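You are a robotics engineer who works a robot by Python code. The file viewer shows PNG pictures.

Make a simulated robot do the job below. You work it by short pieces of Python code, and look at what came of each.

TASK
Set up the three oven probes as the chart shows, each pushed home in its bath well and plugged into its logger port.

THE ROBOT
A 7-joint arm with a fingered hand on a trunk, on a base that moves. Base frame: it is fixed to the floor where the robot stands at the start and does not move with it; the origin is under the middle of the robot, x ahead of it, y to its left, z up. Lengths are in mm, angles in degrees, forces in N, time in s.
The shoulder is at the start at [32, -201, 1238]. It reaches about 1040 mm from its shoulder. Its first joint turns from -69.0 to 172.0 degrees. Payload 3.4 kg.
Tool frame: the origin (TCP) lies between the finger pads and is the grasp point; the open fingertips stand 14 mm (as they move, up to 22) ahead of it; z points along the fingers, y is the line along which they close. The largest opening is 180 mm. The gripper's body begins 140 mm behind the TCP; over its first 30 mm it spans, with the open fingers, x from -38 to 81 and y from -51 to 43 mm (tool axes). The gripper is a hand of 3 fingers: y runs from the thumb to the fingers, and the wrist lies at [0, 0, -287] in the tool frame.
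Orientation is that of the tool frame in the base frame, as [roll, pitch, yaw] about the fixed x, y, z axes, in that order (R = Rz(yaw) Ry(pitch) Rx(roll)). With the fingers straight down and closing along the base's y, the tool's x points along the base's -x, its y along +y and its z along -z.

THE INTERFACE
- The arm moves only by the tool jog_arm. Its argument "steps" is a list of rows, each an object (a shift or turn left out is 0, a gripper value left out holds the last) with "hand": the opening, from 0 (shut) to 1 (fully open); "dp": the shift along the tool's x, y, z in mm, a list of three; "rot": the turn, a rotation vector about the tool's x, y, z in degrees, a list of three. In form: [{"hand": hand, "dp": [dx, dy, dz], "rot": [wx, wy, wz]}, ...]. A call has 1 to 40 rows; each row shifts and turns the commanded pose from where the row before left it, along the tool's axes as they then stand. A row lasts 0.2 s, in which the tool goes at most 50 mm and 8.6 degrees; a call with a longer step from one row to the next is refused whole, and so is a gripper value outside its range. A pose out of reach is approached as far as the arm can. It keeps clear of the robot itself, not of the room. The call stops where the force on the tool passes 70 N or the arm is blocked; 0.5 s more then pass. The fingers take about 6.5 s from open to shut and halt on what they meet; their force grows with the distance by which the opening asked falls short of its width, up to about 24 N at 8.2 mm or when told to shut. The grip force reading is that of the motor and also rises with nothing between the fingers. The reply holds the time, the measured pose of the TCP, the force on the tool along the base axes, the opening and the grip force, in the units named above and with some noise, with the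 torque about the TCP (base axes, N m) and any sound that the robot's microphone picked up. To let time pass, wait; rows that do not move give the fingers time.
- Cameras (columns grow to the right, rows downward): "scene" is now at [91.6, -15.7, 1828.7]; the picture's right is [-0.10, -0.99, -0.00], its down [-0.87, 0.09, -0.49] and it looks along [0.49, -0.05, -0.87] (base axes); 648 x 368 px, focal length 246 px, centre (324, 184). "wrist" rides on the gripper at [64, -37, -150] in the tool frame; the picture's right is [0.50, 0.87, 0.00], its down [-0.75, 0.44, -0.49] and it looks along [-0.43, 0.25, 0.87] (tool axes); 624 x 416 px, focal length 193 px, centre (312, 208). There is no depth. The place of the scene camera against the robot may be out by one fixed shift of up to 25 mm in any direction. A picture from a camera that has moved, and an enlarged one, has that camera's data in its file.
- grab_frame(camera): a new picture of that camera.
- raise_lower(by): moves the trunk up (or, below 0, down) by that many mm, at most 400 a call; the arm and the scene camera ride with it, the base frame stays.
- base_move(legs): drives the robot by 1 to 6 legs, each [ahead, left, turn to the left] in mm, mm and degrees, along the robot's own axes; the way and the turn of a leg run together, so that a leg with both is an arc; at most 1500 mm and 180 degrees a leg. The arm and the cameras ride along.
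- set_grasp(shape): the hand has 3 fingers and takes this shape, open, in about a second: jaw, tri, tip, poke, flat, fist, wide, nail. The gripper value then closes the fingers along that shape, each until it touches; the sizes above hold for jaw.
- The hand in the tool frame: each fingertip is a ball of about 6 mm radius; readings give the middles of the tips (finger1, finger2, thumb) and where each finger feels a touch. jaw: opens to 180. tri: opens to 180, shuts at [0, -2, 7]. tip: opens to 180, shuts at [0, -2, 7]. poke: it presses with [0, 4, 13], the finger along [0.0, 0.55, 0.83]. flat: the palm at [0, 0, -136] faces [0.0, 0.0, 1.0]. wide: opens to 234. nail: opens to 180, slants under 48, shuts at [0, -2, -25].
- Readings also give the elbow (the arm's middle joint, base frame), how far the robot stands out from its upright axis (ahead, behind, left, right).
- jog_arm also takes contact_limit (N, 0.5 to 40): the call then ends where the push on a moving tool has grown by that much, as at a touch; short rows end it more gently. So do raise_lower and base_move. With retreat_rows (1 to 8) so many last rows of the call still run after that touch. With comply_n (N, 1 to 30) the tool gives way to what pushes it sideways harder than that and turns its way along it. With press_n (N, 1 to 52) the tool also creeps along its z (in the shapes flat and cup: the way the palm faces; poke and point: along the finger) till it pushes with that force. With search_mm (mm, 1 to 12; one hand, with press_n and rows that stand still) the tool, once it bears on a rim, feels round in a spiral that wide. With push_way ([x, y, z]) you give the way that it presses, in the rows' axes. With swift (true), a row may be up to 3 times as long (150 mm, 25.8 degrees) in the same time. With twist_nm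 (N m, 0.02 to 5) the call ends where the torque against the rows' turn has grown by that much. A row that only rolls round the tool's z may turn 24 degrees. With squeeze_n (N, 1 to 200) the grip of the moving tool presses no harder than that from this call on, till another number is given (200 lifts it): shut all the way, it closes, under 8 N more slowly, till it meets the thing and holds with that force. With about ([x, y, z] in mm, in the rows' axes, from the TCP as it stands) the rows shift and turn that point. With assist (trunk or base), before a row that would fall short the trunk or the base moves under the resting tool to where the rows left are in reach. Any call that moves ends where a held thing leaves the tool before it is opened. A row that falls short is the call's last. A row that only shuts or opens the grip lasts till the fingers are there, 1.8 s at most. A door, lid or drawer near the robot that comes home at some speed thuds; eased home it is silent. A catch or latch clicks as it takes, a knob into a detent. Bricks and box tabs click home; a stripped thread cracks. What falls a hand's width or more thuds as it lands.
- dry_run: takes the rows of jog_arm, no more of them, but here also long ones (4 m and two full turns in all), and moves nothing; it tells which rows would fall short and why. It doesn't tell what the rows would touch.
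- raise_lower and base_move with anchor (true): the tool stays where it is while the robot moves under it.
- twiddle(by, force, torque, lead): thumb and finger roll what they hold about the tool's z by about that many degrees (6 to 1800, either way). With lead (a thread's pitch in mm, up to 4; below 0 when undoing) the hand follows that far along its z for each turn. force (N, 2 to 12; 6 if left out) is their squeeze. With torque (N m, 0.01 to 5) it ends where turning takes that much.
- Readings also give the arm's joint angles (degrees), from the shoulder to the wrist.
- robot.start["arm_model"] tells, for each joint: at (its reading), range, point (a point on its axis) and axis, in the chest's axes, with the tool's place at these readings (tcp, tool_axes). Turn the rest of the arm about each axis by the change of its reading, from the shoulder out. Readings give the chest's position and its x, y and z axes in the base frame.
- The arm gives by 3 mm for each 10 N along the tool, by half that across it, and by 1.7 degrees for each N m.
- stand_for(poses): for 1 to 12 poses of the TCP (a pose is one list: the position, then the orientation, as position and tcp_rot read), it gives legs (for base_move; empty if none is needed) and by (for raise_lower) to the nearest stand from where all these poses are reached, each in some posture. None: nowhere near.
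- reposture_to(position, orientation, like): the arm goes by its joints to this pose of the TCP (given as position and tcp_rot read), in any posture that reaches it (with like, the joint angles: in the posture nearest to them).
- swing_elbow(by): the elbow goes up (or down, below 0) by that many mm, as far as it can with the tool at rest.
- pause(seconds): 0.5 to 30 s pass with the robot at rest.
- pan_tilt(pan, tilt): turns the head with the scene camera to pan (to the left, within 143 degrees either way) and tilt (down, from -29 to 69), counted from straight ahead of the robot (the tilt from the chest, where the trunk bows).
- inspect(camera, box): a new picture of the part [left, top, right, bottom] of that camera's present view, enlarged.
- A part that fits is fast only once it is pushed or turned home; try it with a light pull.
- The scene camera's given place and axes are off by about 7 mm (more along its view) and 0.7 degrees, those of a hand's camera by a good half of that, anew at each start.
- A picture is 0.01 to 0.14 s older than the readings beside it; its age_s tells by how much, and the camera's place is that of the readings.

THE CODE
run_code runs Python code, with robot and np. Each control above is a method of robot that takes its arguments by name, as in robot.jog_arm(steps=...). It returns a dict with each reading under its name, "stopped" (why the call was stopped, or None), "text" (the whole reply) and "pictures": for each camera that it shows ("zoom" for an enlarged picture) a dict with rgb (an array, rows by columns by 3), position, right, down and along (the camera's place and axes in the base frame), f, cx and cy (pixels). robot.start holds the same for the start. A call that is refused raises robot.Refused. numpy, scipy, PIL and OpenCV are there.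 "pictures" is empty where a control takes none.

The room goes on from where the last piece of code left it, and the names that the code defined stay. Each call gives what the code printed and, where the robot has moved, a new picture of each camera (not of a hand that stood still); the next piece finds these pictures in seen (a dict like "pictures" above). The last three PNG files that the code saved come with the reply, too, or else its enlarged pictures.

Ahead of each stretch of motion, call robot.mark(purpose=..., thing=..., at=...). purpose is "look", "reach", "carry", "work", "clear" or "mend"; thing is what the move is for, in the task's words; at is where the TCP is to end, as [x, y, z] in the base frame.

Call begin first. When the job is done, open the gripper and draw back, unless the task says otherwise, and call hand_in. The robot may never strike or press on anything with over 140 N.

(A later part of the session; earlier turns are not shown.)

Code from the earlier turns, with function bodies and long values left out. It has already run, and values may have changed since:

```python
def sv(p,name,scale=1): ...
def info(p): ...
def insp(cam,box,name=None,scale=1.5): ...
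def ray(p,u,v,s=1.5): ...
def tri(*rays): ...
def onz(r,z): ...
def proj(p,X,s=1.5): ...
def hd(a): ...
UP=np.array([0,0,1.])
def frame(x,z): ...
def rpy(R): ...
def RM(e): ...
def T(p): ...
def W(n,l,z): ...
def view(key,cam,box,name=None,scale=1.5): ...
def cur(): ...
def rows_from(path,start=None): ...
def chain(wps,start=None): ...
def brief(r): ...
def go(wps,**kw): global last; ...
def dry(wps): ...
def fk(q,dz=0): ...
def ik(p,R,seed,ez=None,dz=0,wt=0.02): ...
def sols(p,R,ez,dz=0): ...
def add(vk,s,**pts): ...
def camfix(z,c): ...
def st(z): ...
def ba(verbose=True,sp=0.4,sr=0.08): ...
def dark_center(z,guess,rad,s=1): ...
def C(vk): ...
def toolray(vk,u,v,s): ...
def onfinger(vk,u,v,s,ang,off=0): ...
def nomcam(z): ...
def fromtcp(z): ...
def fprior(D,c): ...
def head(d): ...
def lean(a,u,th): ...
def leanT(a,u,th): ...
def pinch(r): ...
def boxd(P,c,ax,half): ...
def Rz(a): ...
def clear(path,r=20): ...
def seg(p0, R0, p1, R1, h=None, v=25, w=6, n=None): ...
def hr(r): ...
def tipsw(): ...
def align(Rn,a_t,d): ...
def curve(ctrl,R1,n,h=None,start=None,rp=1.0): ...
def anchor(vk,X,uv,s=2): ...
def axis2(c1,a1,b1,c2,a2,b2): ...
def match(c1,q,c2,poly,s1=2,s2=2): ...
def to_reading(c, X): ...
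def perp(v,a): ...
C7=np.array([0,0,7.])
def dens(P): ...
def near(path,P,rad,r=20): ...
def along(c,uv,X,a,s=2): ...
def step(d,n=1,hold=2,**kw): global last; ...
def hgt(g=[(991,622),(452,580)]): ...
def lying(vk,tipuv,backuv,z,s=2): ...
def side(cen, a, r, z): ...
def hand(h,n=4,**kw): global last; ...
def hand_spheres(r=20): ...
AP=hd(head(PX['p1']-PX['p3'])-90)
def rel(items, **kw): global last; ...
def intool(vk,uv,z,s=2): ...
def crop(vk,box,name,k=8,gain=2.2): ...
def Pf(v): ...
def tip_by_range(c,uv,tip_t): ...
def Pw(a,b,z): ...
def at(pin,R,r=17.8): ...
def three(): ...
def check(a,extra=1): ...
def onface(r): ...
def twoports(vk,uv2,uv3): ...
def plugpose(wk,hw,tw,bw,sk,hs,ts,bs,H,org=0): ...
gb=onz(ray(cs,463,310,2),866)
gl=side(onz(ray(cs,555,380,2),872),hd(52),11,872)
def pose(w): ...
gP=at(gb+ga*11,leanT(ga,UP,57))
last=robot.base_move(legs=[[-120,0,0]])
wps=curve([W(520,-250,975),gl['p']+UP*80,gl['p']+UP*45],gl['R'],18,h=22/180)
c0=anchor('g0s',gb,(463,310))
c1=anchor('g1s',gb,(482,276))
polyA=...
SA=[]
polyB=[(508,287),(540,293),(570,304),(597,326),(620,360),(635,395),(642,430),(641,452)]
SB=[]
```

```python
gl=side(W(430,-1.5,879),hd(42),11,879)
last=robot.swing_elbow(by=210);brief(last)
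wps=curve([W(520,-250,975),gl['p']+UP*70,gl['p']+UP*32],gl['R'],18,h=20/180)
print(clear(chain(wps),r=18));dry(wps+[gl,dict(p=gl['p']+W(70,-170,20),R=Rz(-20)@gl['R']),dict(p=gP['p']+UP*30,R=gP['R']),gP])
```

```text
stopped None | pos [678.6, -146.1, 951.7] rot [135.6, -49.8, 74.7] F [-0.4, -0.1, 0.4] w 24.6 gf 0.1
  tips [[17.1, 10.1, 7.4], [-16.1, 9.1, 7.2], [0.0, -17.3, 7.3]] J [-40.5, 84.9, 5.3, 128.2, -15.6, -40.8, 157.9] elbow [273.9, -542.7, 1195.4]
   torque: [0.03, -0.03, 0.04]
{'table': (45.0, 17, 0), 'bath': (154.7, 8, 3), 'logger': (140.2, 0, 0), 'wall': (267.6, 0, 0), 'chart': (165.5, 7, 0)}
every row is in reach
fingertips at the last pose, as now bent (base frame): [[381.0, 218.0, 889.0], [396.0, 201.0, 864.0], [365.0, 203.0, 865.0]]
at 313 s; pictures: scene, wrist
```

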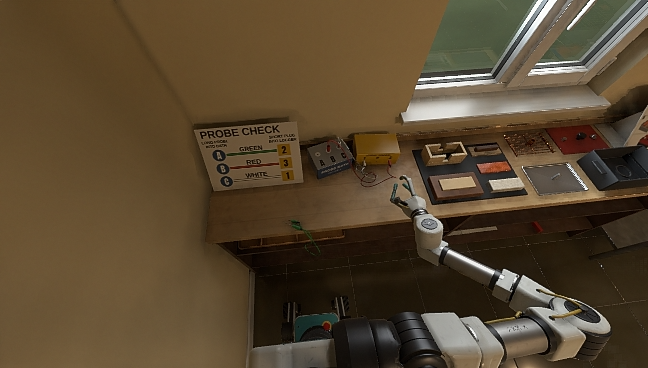

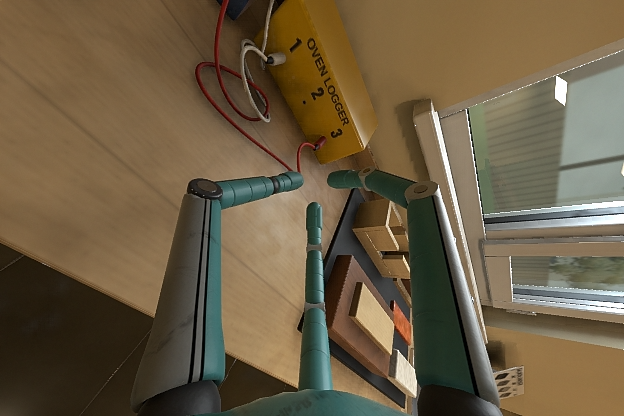

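```python
go(wps)
view('g2','wrist',[260,125,385,208],'a.png',2)
view('g2s','scene',[278,206,332,237],'b.png',2)
for q in tipsw(): print(T(q))
```

```text
18 rows
stopped None | pos [383.8, 190.5, 918.3] rot [-179.7, -0.1, 102.1] F [-0.3, 0.2, -0.3] w 19.8 gf 0.1
  tips [[14.9, 7.1, 6.9], [-14.0, 7.6, 7.1], [0.1, -16.2, 8.0]] J [78.8, 24.2, -82.4, 121.5, 80.7, -98.0, 109.5] elbow [481.8, -160.0, 1164.6]
   torque: [0.01, 0.05, 0.01]
   joints allow a turn about the tool's z of: [60.0, -280.0]
[439.   12.7 911.4]
[432.4 -15.4 911.1]
[412.8   4.1 910.4]
at 319 s; pictures: scene, wrist, a.png, b.png
```

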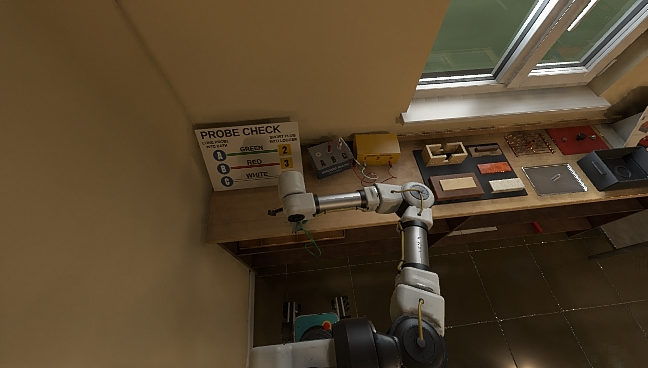

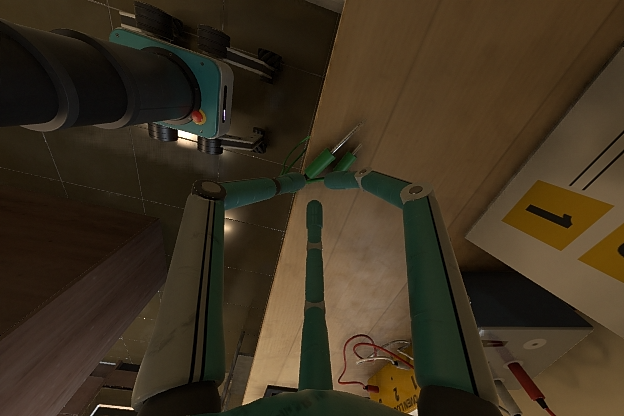

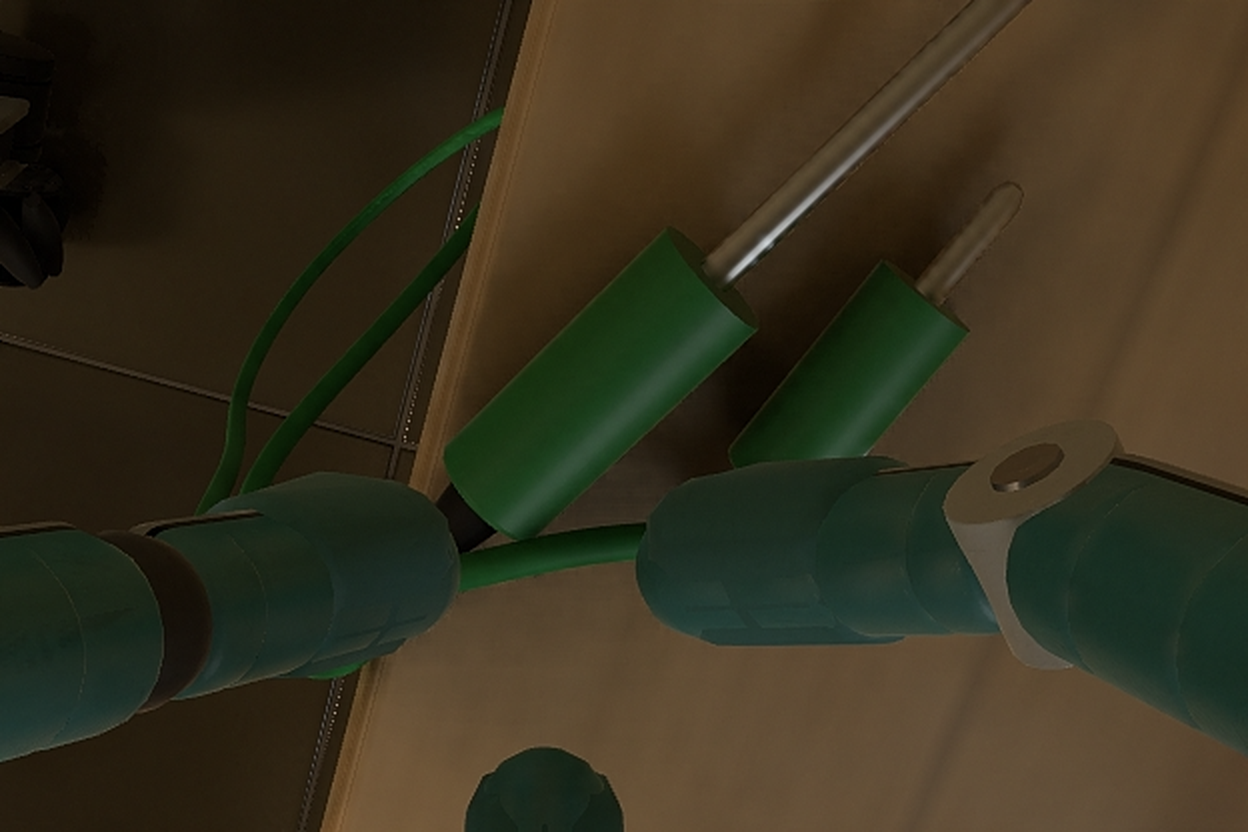

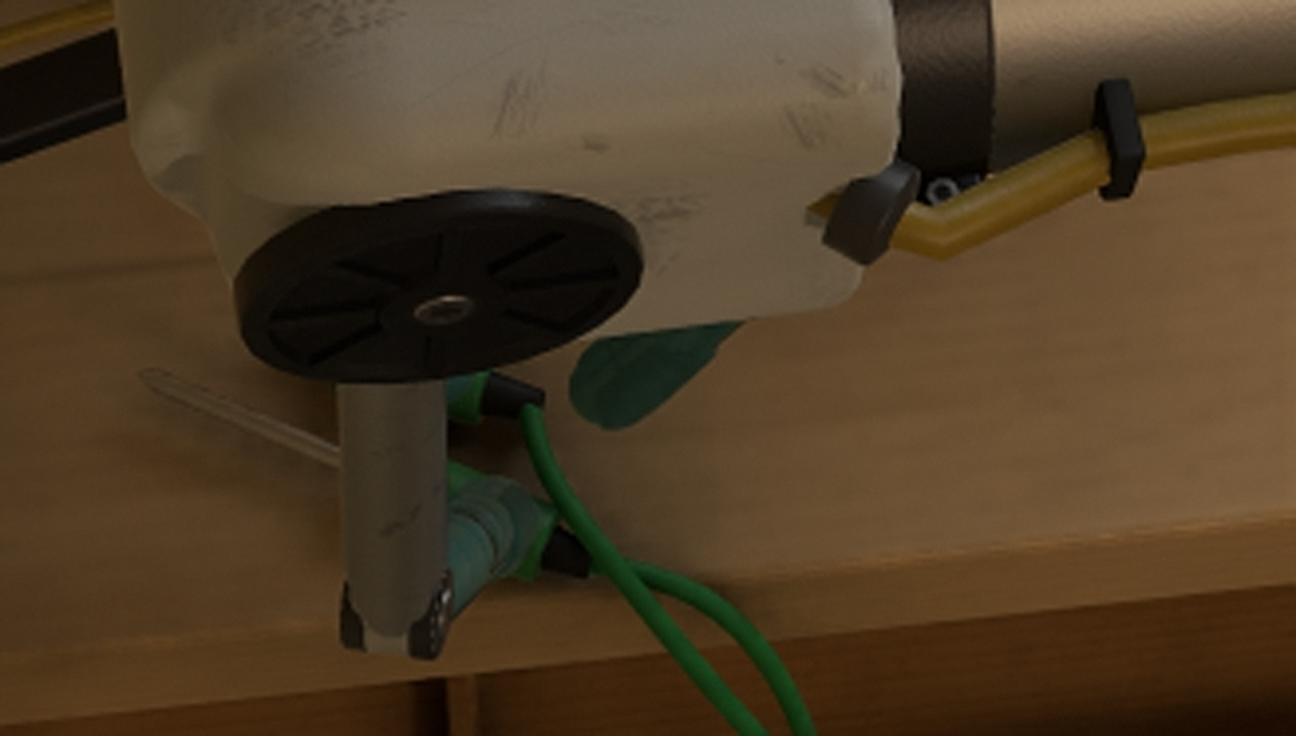

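```python
cw=C('g2');B0=onz(ray(cw,484,496,2),866);print('back',T(B0),T(to_reading(cw,B0)),'front',T(onz(ray(cw,714,279,2),866)),'edge',[T(onz(ray(cw,*uv,2),858)) for uv in [(530,0),(322,830)]])
c1=anchor('g1s',B0,(482,276));c0=anchor('g0s',B0,(463,310))
print('check',[(T(x),e) for x,e in [tri(ray(cw,714,279,2),ray(c1,383,233,2)),tri(ray(cw,926,296,2),ray(c1,367,170,2)),tri(ray(cw,1016,188,2),ray(c1,330,160,2))]])
polyA0=[(455,218),(457,235),(461,253),(468,270),(485,300),(510,330),(530,353)]
LA=[]
for q in [(465,573),(520,559),(580,547),(640,541)]:
    X,e=match(cw,q,c1,polyA);X0,e0=match(cw,q,c0,polyA0);LA.append(to_reading(cw,(X+X0)/2));print(q,T(X),e,T(X0),e0,T(LA[-1]))
for q in tipsw(): print(proj(cw,q-(to_reading(cw,B0)-B0),2))
```

```text
back [423.8  -0.4 866. ] [421.9  -2.1 866.1] front [440.7  28.9 866. ] edge [array([415.1,  48.7, 858. ]), array([416.1, -51.2, 858. ])]
check [(array([440.6,  29. , 866.8]), [0.1, 0.1]), (array([462.8,  33. , 864.9]), [0.1, 0.1]), (array([469.3,  45. , 859.5]), [0.2, 0.2])]
(465, 573) [423.9  -8.8 868.5] 0.0 [423.8  -7.7 871.5] 0.1 [422.   -9.9 870.1]
(520, 559) [429.3  -5.2 869.5] 0.1 [429.3  -5.  870.1] 0.1 [427.5  -6.8 869.9]
(580, 547) [435.5  -2.9 867. ] 0.0 [435.4  -2.4 868.5] 0.1 [433.6  -4.4 867.8]
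(640, 541) [441.8  -0.6 866.6] 0.0 [441.9  -0.6 866.4] 0.1 [440.   -2.3 866.6]
[704.1 565.4]
[542.3 817.3]
[389.4 573.1]
at 319 s; pictures: none, as the robot has not moved
```

```python
off=to_reading(cw,B0)-B0
pf=onz(ray(cw,926,296,2),865.5)+off;print('plug front',T(pf),'near rear corner',T(onz(ray(cw,730,455,2),866)+off))
for nm,u1,u0 in [('plug back',(449,189),(428,209)),('relief end',(481,194),(463,214)),('lead root',(474,200),(455,220))]:
    print(nm,T(onz(ray(c1,*u1,2),865.5)+off),T(onz(ray(c0,*u0,2),865.5)+off))
Rv=frame(hd(140),-UP);Vf=W(442,4.8,881);cen=Vf-hd(110)*17.7
wps=[dict(p=cen-Rv@C7,R=Rv,h=24.5/180,n=7)]
go(wps)
view('g3','wrist',[255,140,380,223],'a.png',2)
view('g3s','scene',[278,206,332,237],'b.png',2)
for q in tipsw(): print(T(q))
```

```text
plug front [460.8  31.4 865.6] near rear corner [446.5   9.6 866.1]
plug back [451.5   6.3 865.6] [452.3   6.2 865.6]
relief end [448.8  -3.5 865.6] [449.7  -3.9 865.6]
lead root [447.   -1.2 865.6] [448.2  -1.5 865.6]
7 rows
stopped None | pos [400.0, 185.7, 887.2] rot [-180.0, 0.2, 139.8] F [-0.1, -0.8, 0.1] w 23.2 gf 0.1
  tips [[15.7, 8.7, 8.0], [-16.1, 8.8, 7.3], [0.4, -18.2, 7.8]] J [78.2, 25.8, -86.3, 120.0, 77.6, -94.6, 69.2] elbow [479.2, -168.7, 1157.2]
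   torque: [0.0, -0.02, -0.03]
   joints allow a turn about the tool's z of: [110.0, -240.0]
[442.6   6.3 879.1]
[455.3 -22.8 880. ]
[424.  -18.4 879.4]
at 321 s; pictures: scene, wrist, a.png, b.png
```

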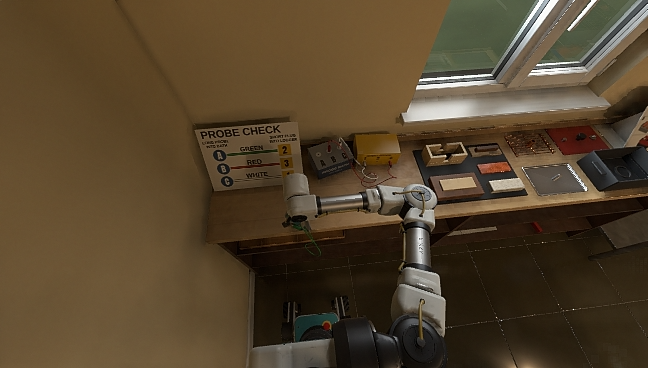

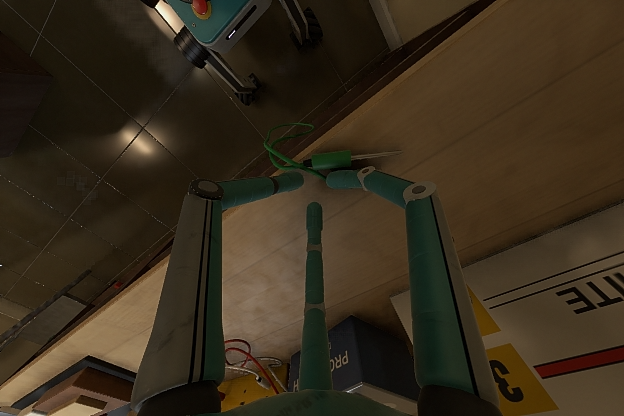

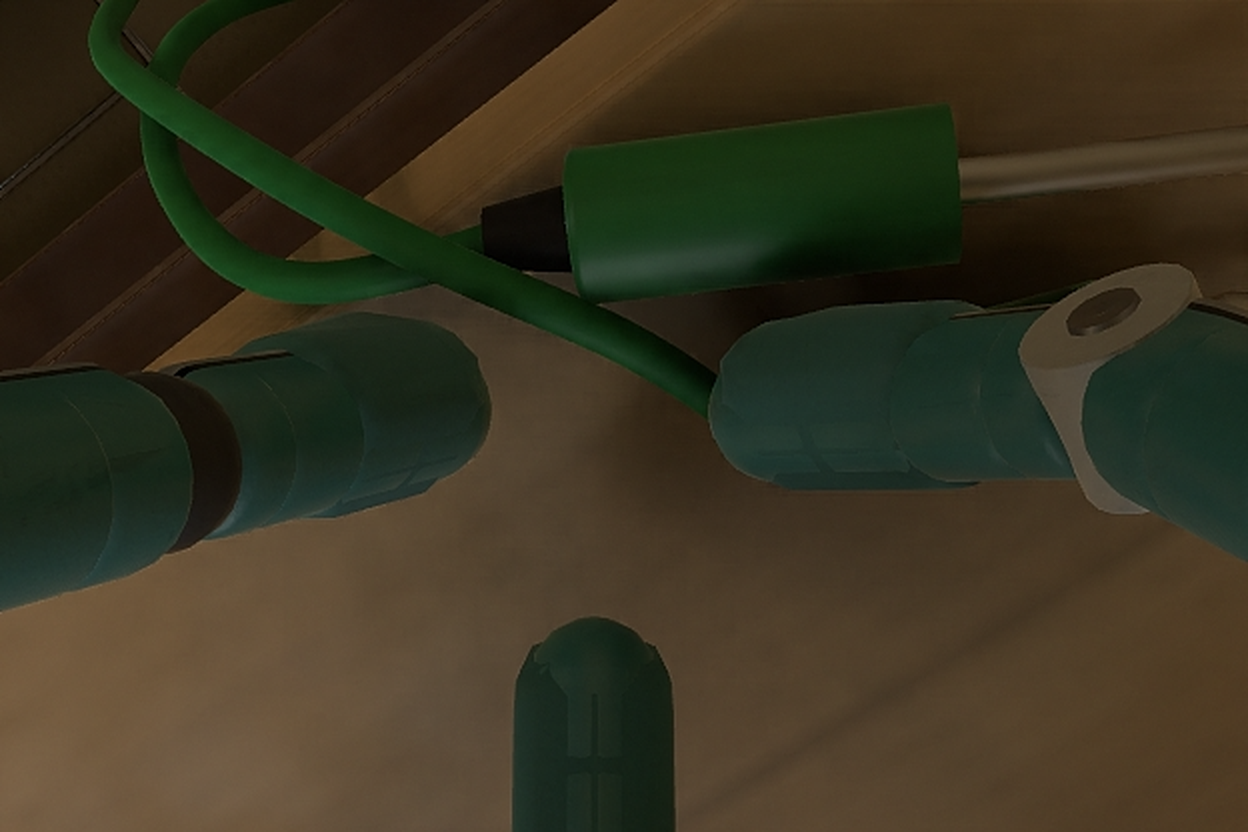

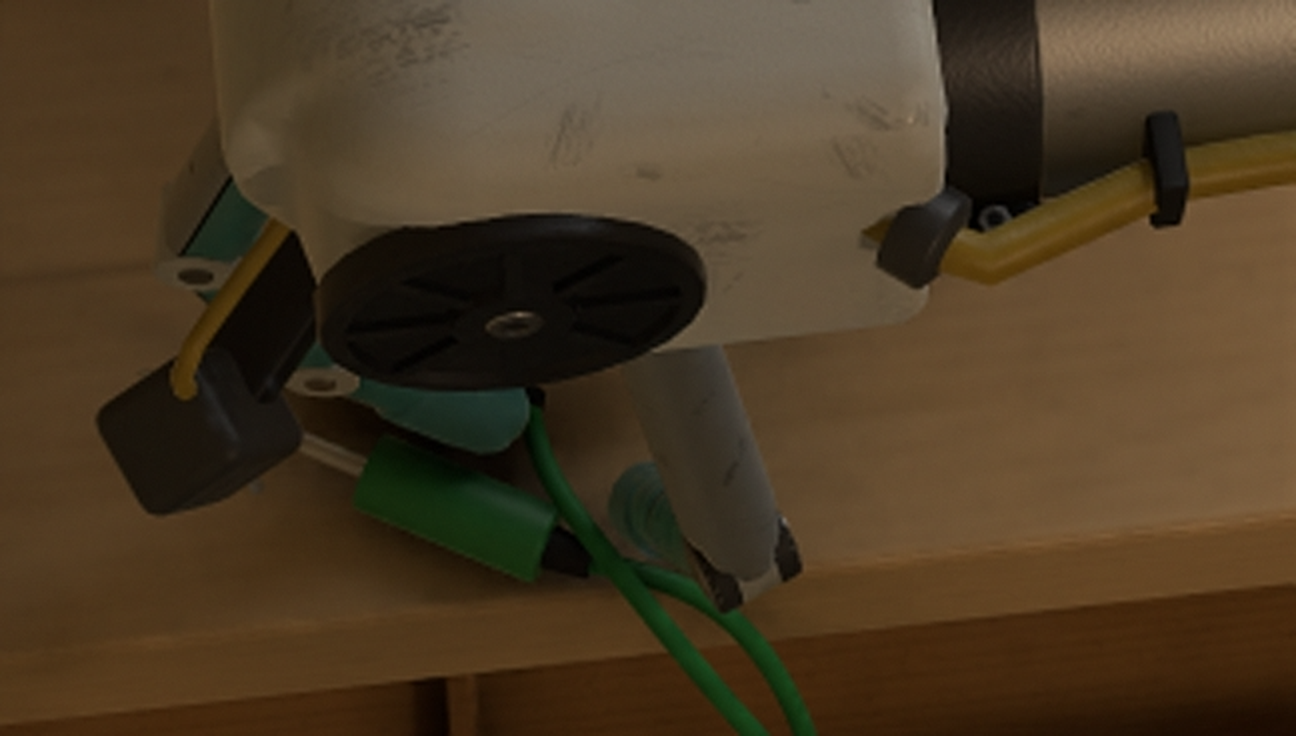

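```python
c3=C('g3')
def rd(c,uv,z): return to_reading(c,onz(ray(c,*uv,2),z))
b3=rd(c3,(572,226),866);f3=rd(c3,(953,182),866);print(T(b3),T(f3),head(f3-b3))
for uv,z in [((710,396),866.3),((640,350),867),((560,312),868.5),((450,262),870),((380,232),870)]: print(T(rd(c3,uv,z)))
for uv,z in [((380,272),863),((300,282),861),((230,260),859)]: print('B',T(rd(c3,uv,z)))
print('fingers seen',T(rd(c3,(782,405),880)),T(rd(c3,(418,408),880)),T(rd(c3,(593,678),880)))
s3=anchor('g3s',b3,(543,546));print([proj(s3,q,2) for q in tipsw()],T(onz(ray(s3,545,399,2),865.5)),T(onz(ray(s3,540,445,2),866.5)))
```

```text
[422.1  -0.4 865.3] [439.2  29.4 865.3] 86.50243682452086
[442.9   0.3 865.5]
[435.   -2.2 866.2]
[427.3  -5.6 867.7]
[417.2 -10.4 869.3]
[411.4 -13.7 869.3]
B [415.5 -18.  862.2]
B [412.1 -25.3 860.2]
B [406.8 -29.9 858.2]
fingers seen [442.5   7.4 879.2] [423.8 -18.4 879.2] [454.9 -22.3 879.1]
[array([490.3, 409.3]), array([653.2, 321.6]), array([641.2, 496.3])] [448.8  -2.5 865.5] [440.   -1.2 866.5]
at 321 s; pictures: none, as the robot has not moved
```

```python
rel([(W(-0.7,0.3,-9),4,None),(W(0,0,-3),2,18),(0,1,None)],contact_limit=3)
for q in tipsw(): print(T(q))
view('g4','wrist',[255,140,380,223],'a.png',2)
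if not last['stopped']:
    hand(6,4,squeeze_n=2)
    for q in tipsw(): print(T(q))
    view('g5','wrist',[255,140,380,223],'b.png',2)
view('g5s','scene',[278,206,332,237],'c.png',2)
```

```text
stopped None | pos [399.2, 185.6, 874.7] rot [180.0, 0.5, 139.8] F [-0.9, 0.3, -0.9] w 17.8 gf 0.0
  tips [[13.5, 6.9, 6.7], [-12.8, 8.2, 7.5], [-0.5, -15.2, 7.2]] J [77.2, 25.8, -87.2, 119.7, 76.1, -93.9, 69.1] elbow [479.6, -170.2, 1149.7]
   torque: [0.01, 0.03, 0.01]
   joints allow a turn about the tool's z of: [110.0, -240.0]
[441.1   3.8 867.9]
[452.7 -19.8 867.3]
[426.4 -17.8 867.5]
stopped None | pos [399.2, 185.6, 874.8] rot [180.0, 0.5, 139.8] F [0.2, -0.2, -0.8] w 6.9 gf 1.4
  tips [[9.6, 6.0, 7.0], [-8.2, 2.8, 7.2], [0.1, -8.0, 6.7]] J [77.2, 25.8, -87.2, 119.7, 76.1, -93.9, 69.1] elbow [479.6, -170.2, 1149.7]
   mean force: [0.0, -0.01, -0.08]
   torque: [0.01, 0.03, -0.04]
   touch: [-, [-3.9, 4.7, 11.6], -]
   joints allow a turn about the tool's z of: [110.0, -240.0]
[441.8  -0.1 867.7]
[445.9 -17.7 867.7]
[432.7 -14.4 868.1]
at 326 s; pictures: scene, wrist, a.png, b.png, c.png
```

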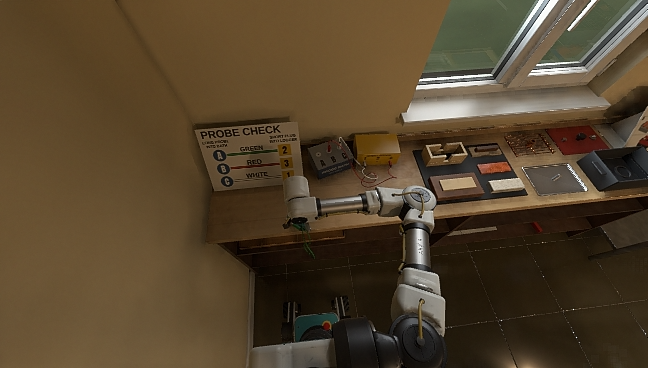

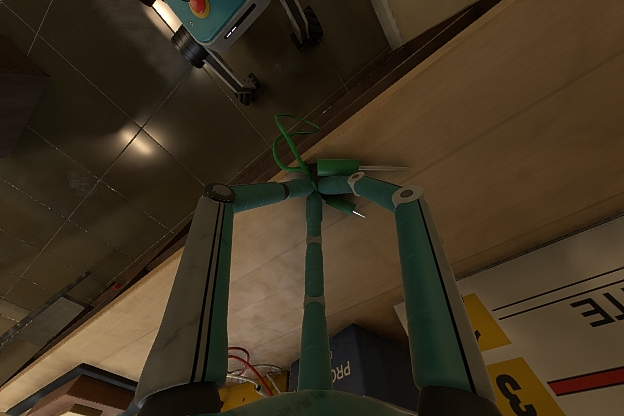

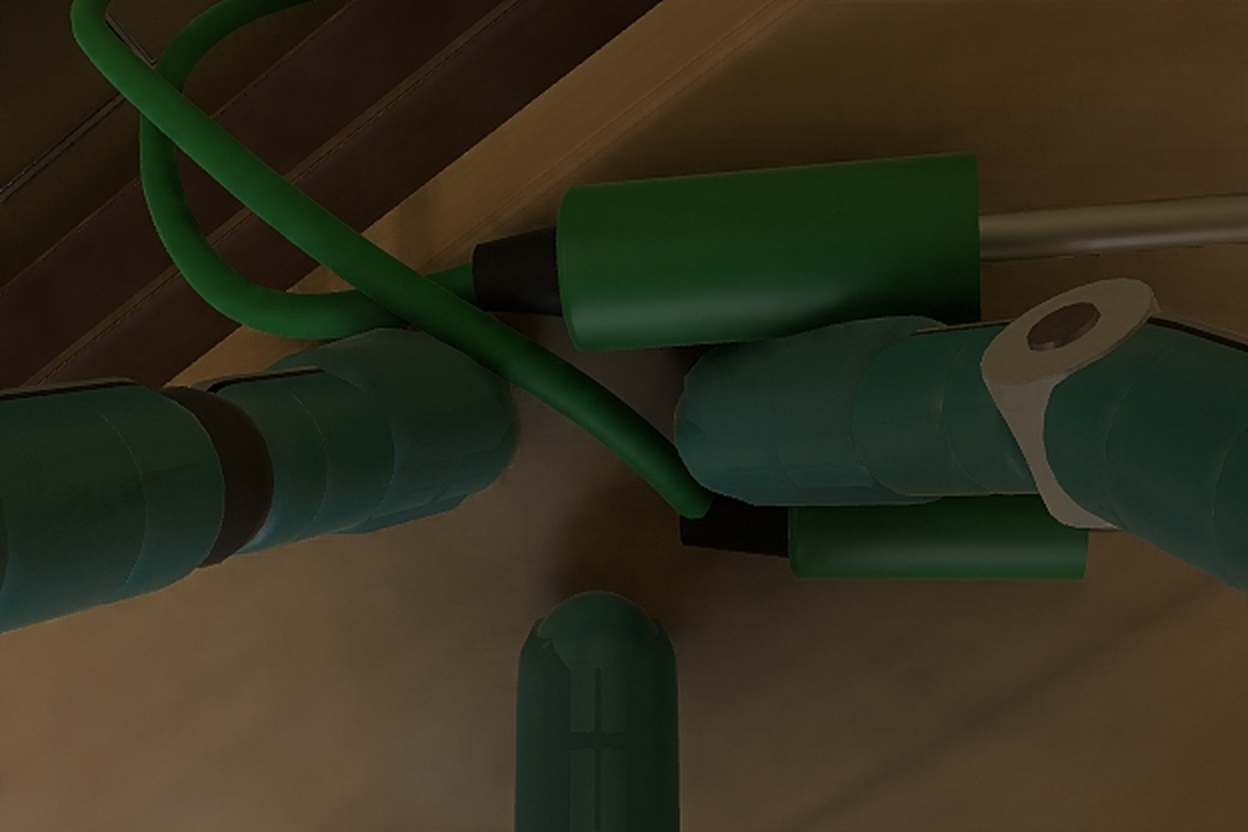

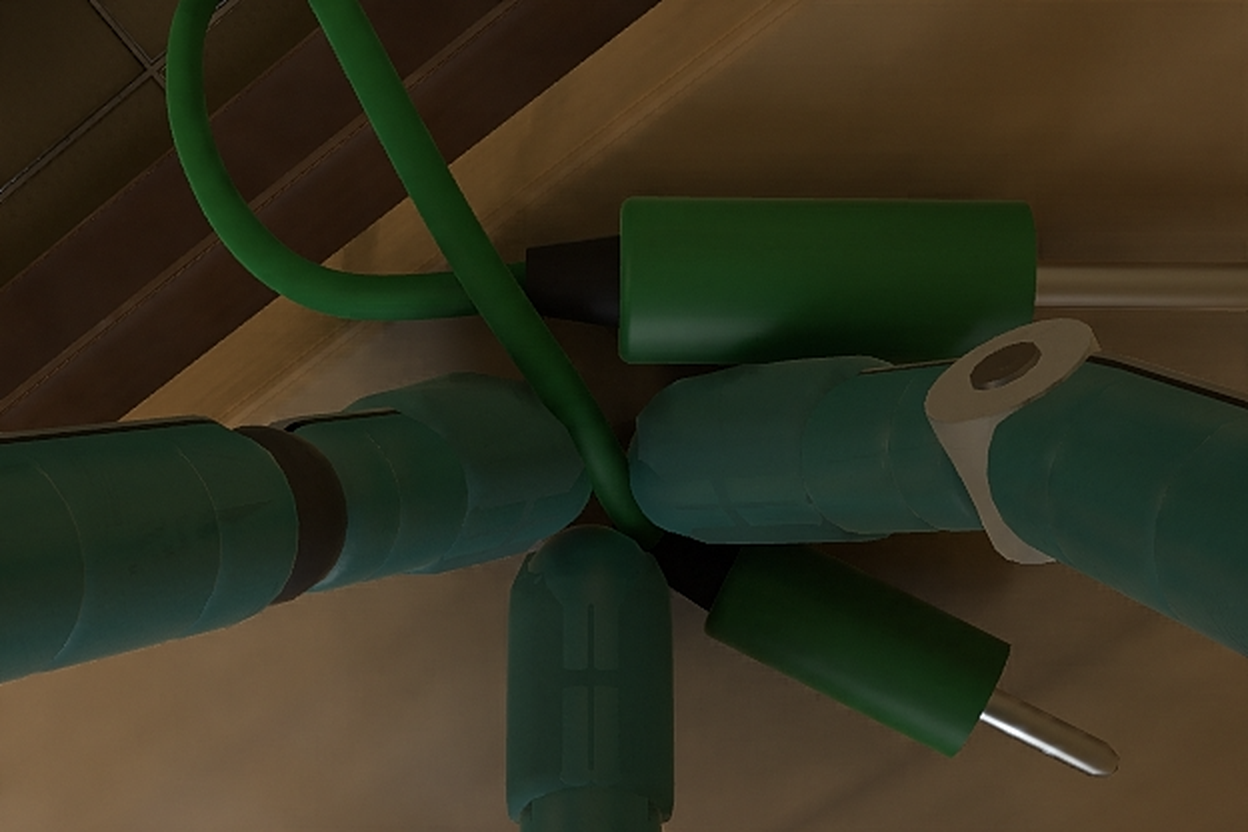

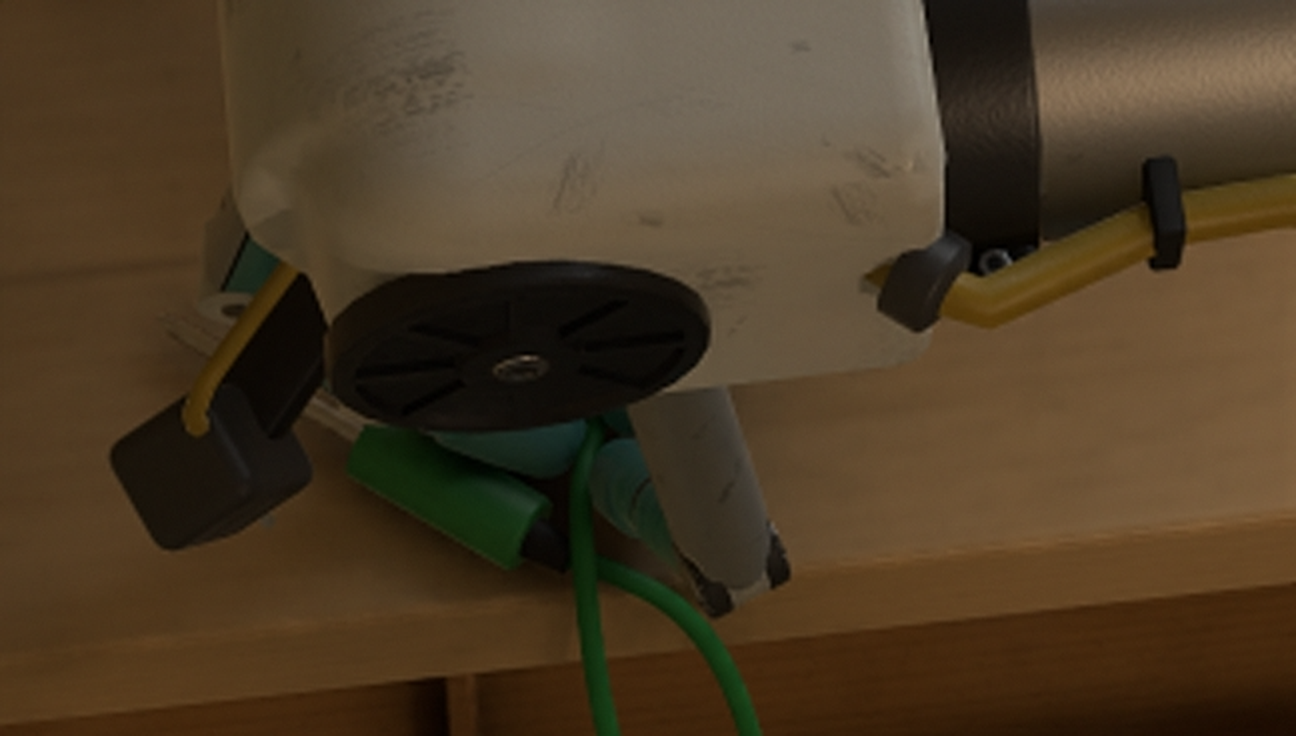

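```python
p,R=cur();pe=p+W(80,-150,0)
robot.mark(purpose='carry',thing='green plug, aside to uncover the green probe',at=pe.tolist())
rel([(0,2,2),(W(2,-3,8),2,None),(W(18,-27,6),3,None)],squeeze_n=2)
view('g6','wrist',[200,90,410,230],'a.png',2)
view('g6s','scene',[272,200,372,270],'b.png',2)
```

```text
stopped None | pos [430.2, 167.5, 889.2] rot [180.0, 0.3, 139.6] F [-0.4, 0.2, -0.1] w 6.2 gf 2.3
  tips [[8.3, 5.7, 7.5], [-7.0, 4.8, 7.1], [0.6, -7.7, 5.7]] J [79.1, 29.4, -86.3, 119.0, 78.4, -93.5, 64.9] elbow [483.6, -191.5, 1164.4]
   torque: [-0.02, 0.02, -0.01]
   touch: [-, [-5.1, 6.3, 12.7], -]
   joints allow a turn about the tool's z of: [110.0, -230.0]
at 329 s; pictures: scene, wrist, a.png, b.png
```

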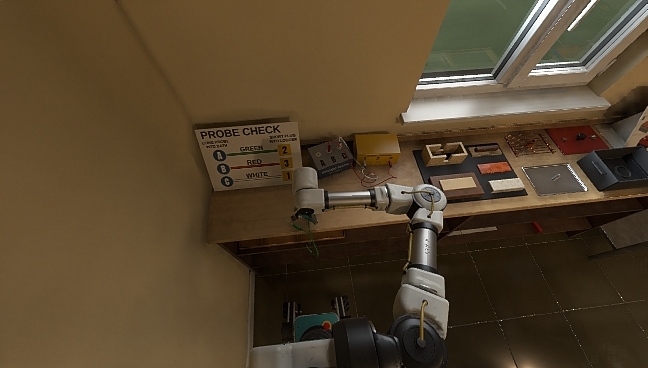

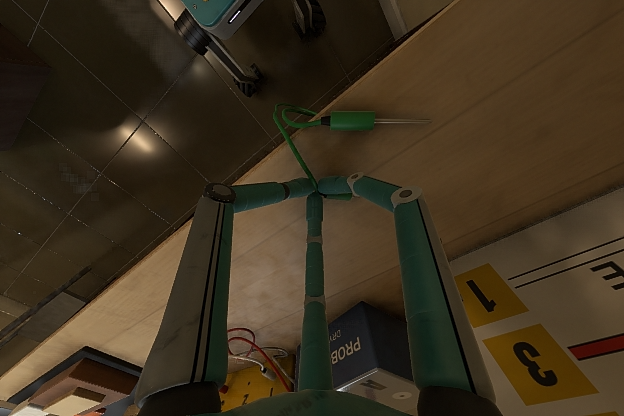

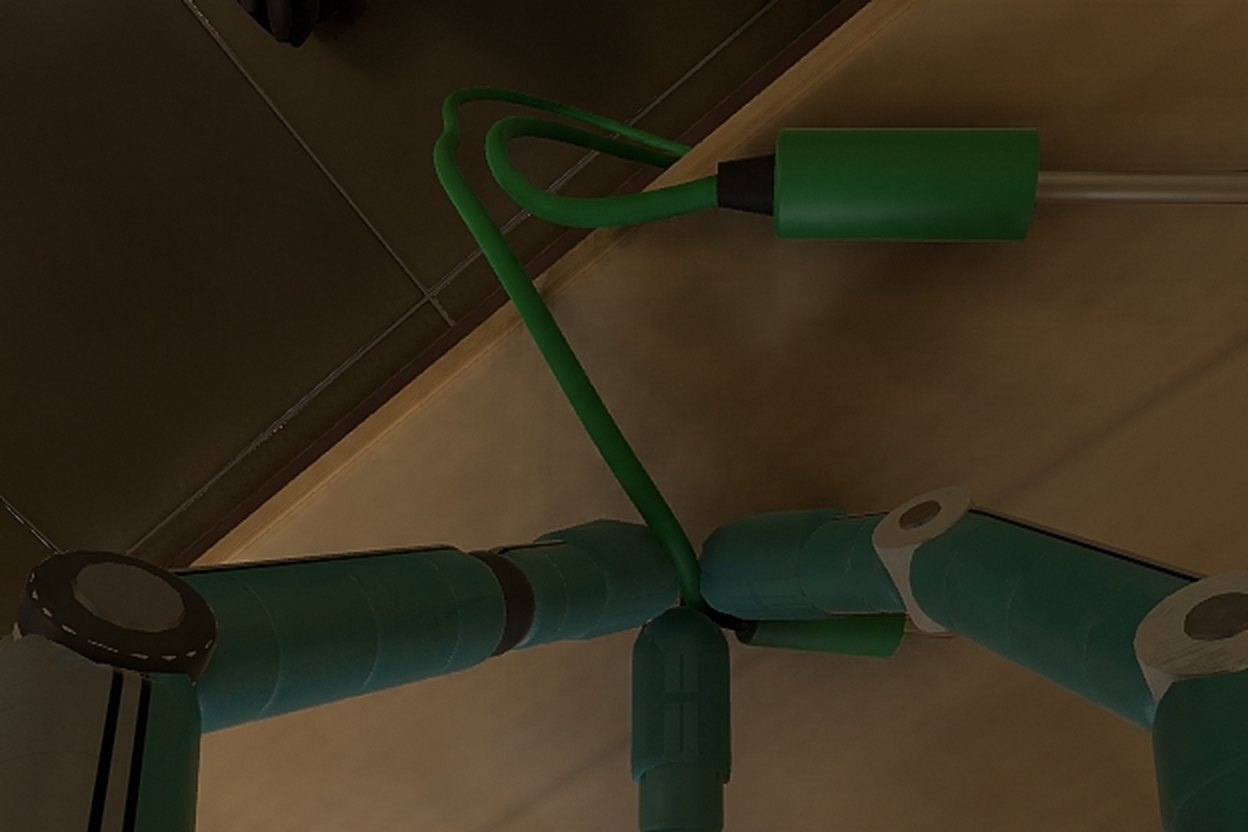

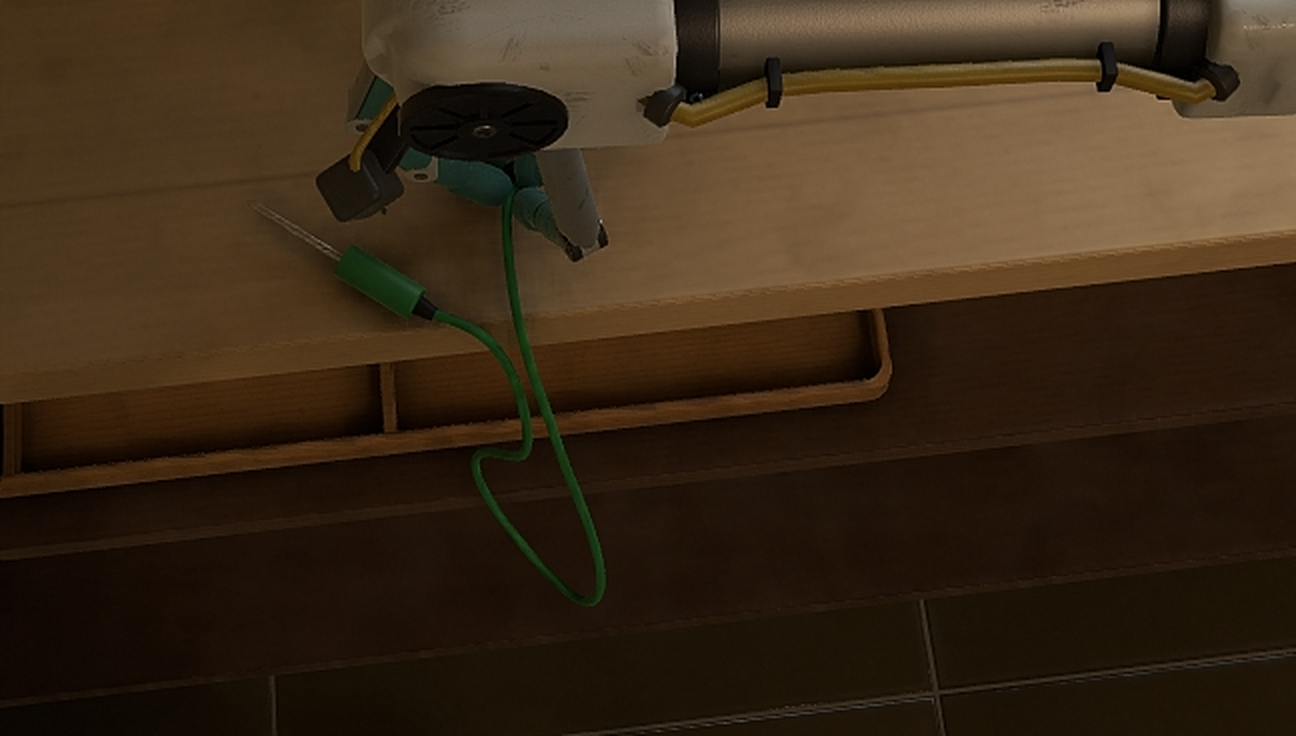

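```python
p,R=cur()
wps=curve([p+W(35,-55,3),pe+W(-8,10,14),pe+UP*1.5],R,11)
go(wps)
view('g7','wrist',[200,90,410,230],'a.png',2)
view('g7s','scene',[272,185,392,270],'b.png',2)
```

```text
11 rows
stopped None | pos [539.8, 87.1, 877.6] rot [179.9, 0.4, 139.8] F [-0.6, -0.4, 2.0] w 6.5 gf 1.9
  tips [[8.3, 5.7, 7.5], [-7.0, 4.0, 6.0], [0.6, -7.7, 5.7]] J [78.0, 41.4, -84.5, 113.0, 78.2, -90.9, 47.0] elbow [476.2, -272.5, 1169.1]
   torque: [-0.02, 0.0, 0.04]
   joints allow a turn about the tool's z of: [130.0, -220.0]
at 333 s; pictures: scene, wrist, a.png, b.png
```

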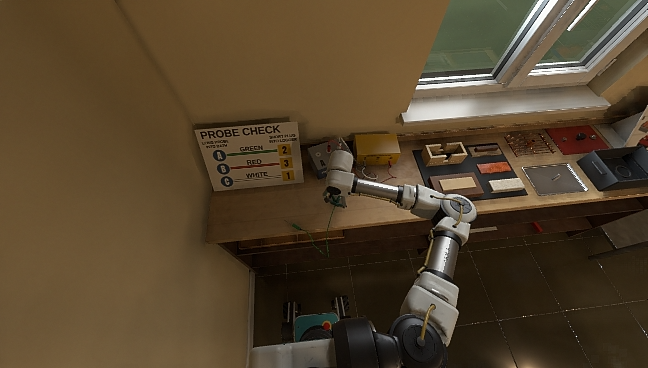

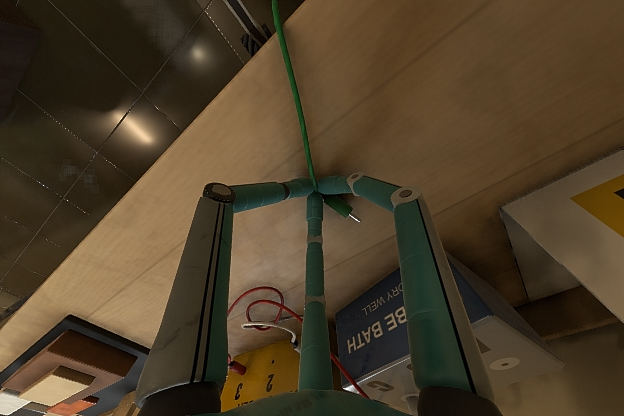

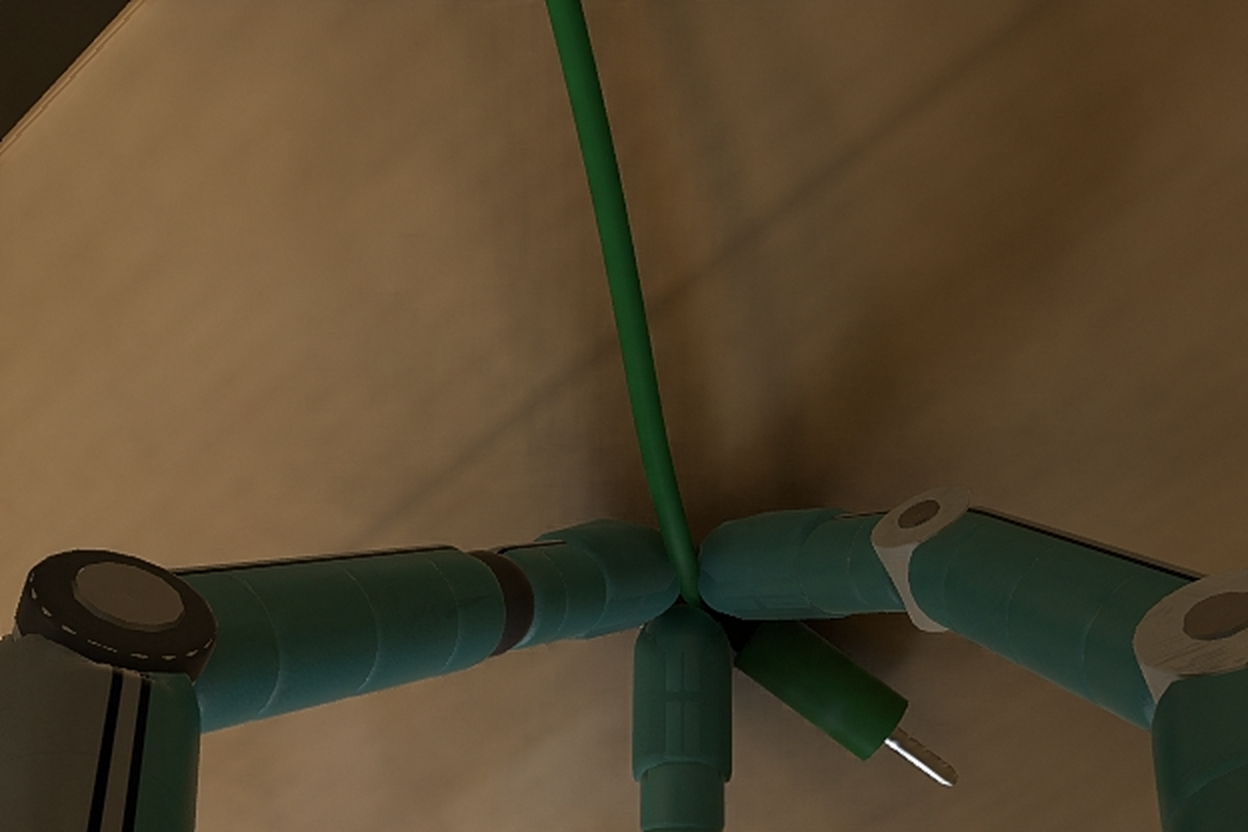

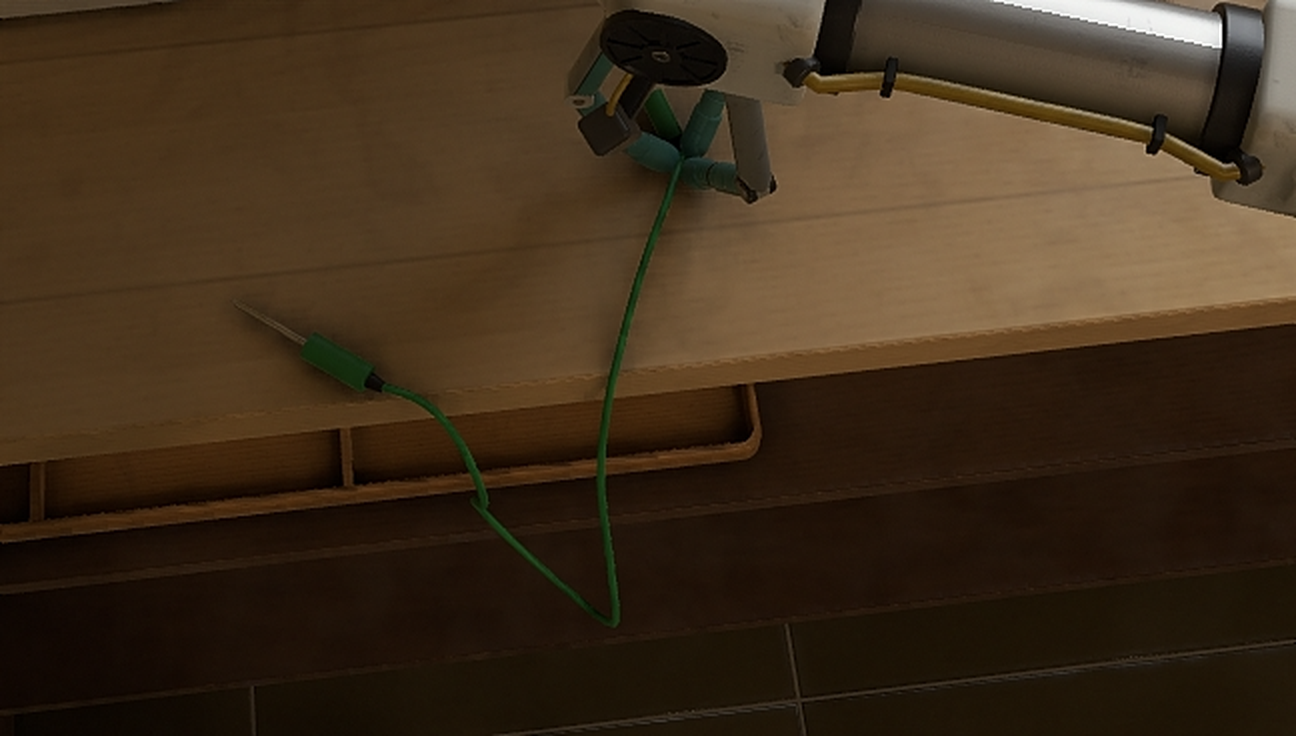

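```python
robot.mark(purpose='clear',thing='green plug',at=(cur()[0]+UP*30).tolist())
hand(15,3,squeeze_n=2.7)
view('g8','wrist',[200,90,410,230],'a.png',2)
view('g8s','scene',[278,206,332,237],'b.png',2)
```

```text
stopped None | pos [539.6, 88.0, 876.0] rot [-180.0, 0.4, 139.8] F [0.4, 0.5, 0.0] w 14.1 gf 0.0
  tips [[12.0, 7.3, 7.5], [-12.3, 7.7, 7.4], [0.4, -14.1, 7.5]] J [77.9, 41.4, -84.6, 113.0, 78.1, -90.8, 47.0] elbow [476.2, -272.5, 1169.1]
   mean force: [-0.21, -0.05, 0.61]
   torque: [-0.03, 0.01, -0.04]
   joints allow a turn about the tool's z of: [130.0, -220.0]
at 334 s; pictures: scene, wrist, a.png, b.png
```

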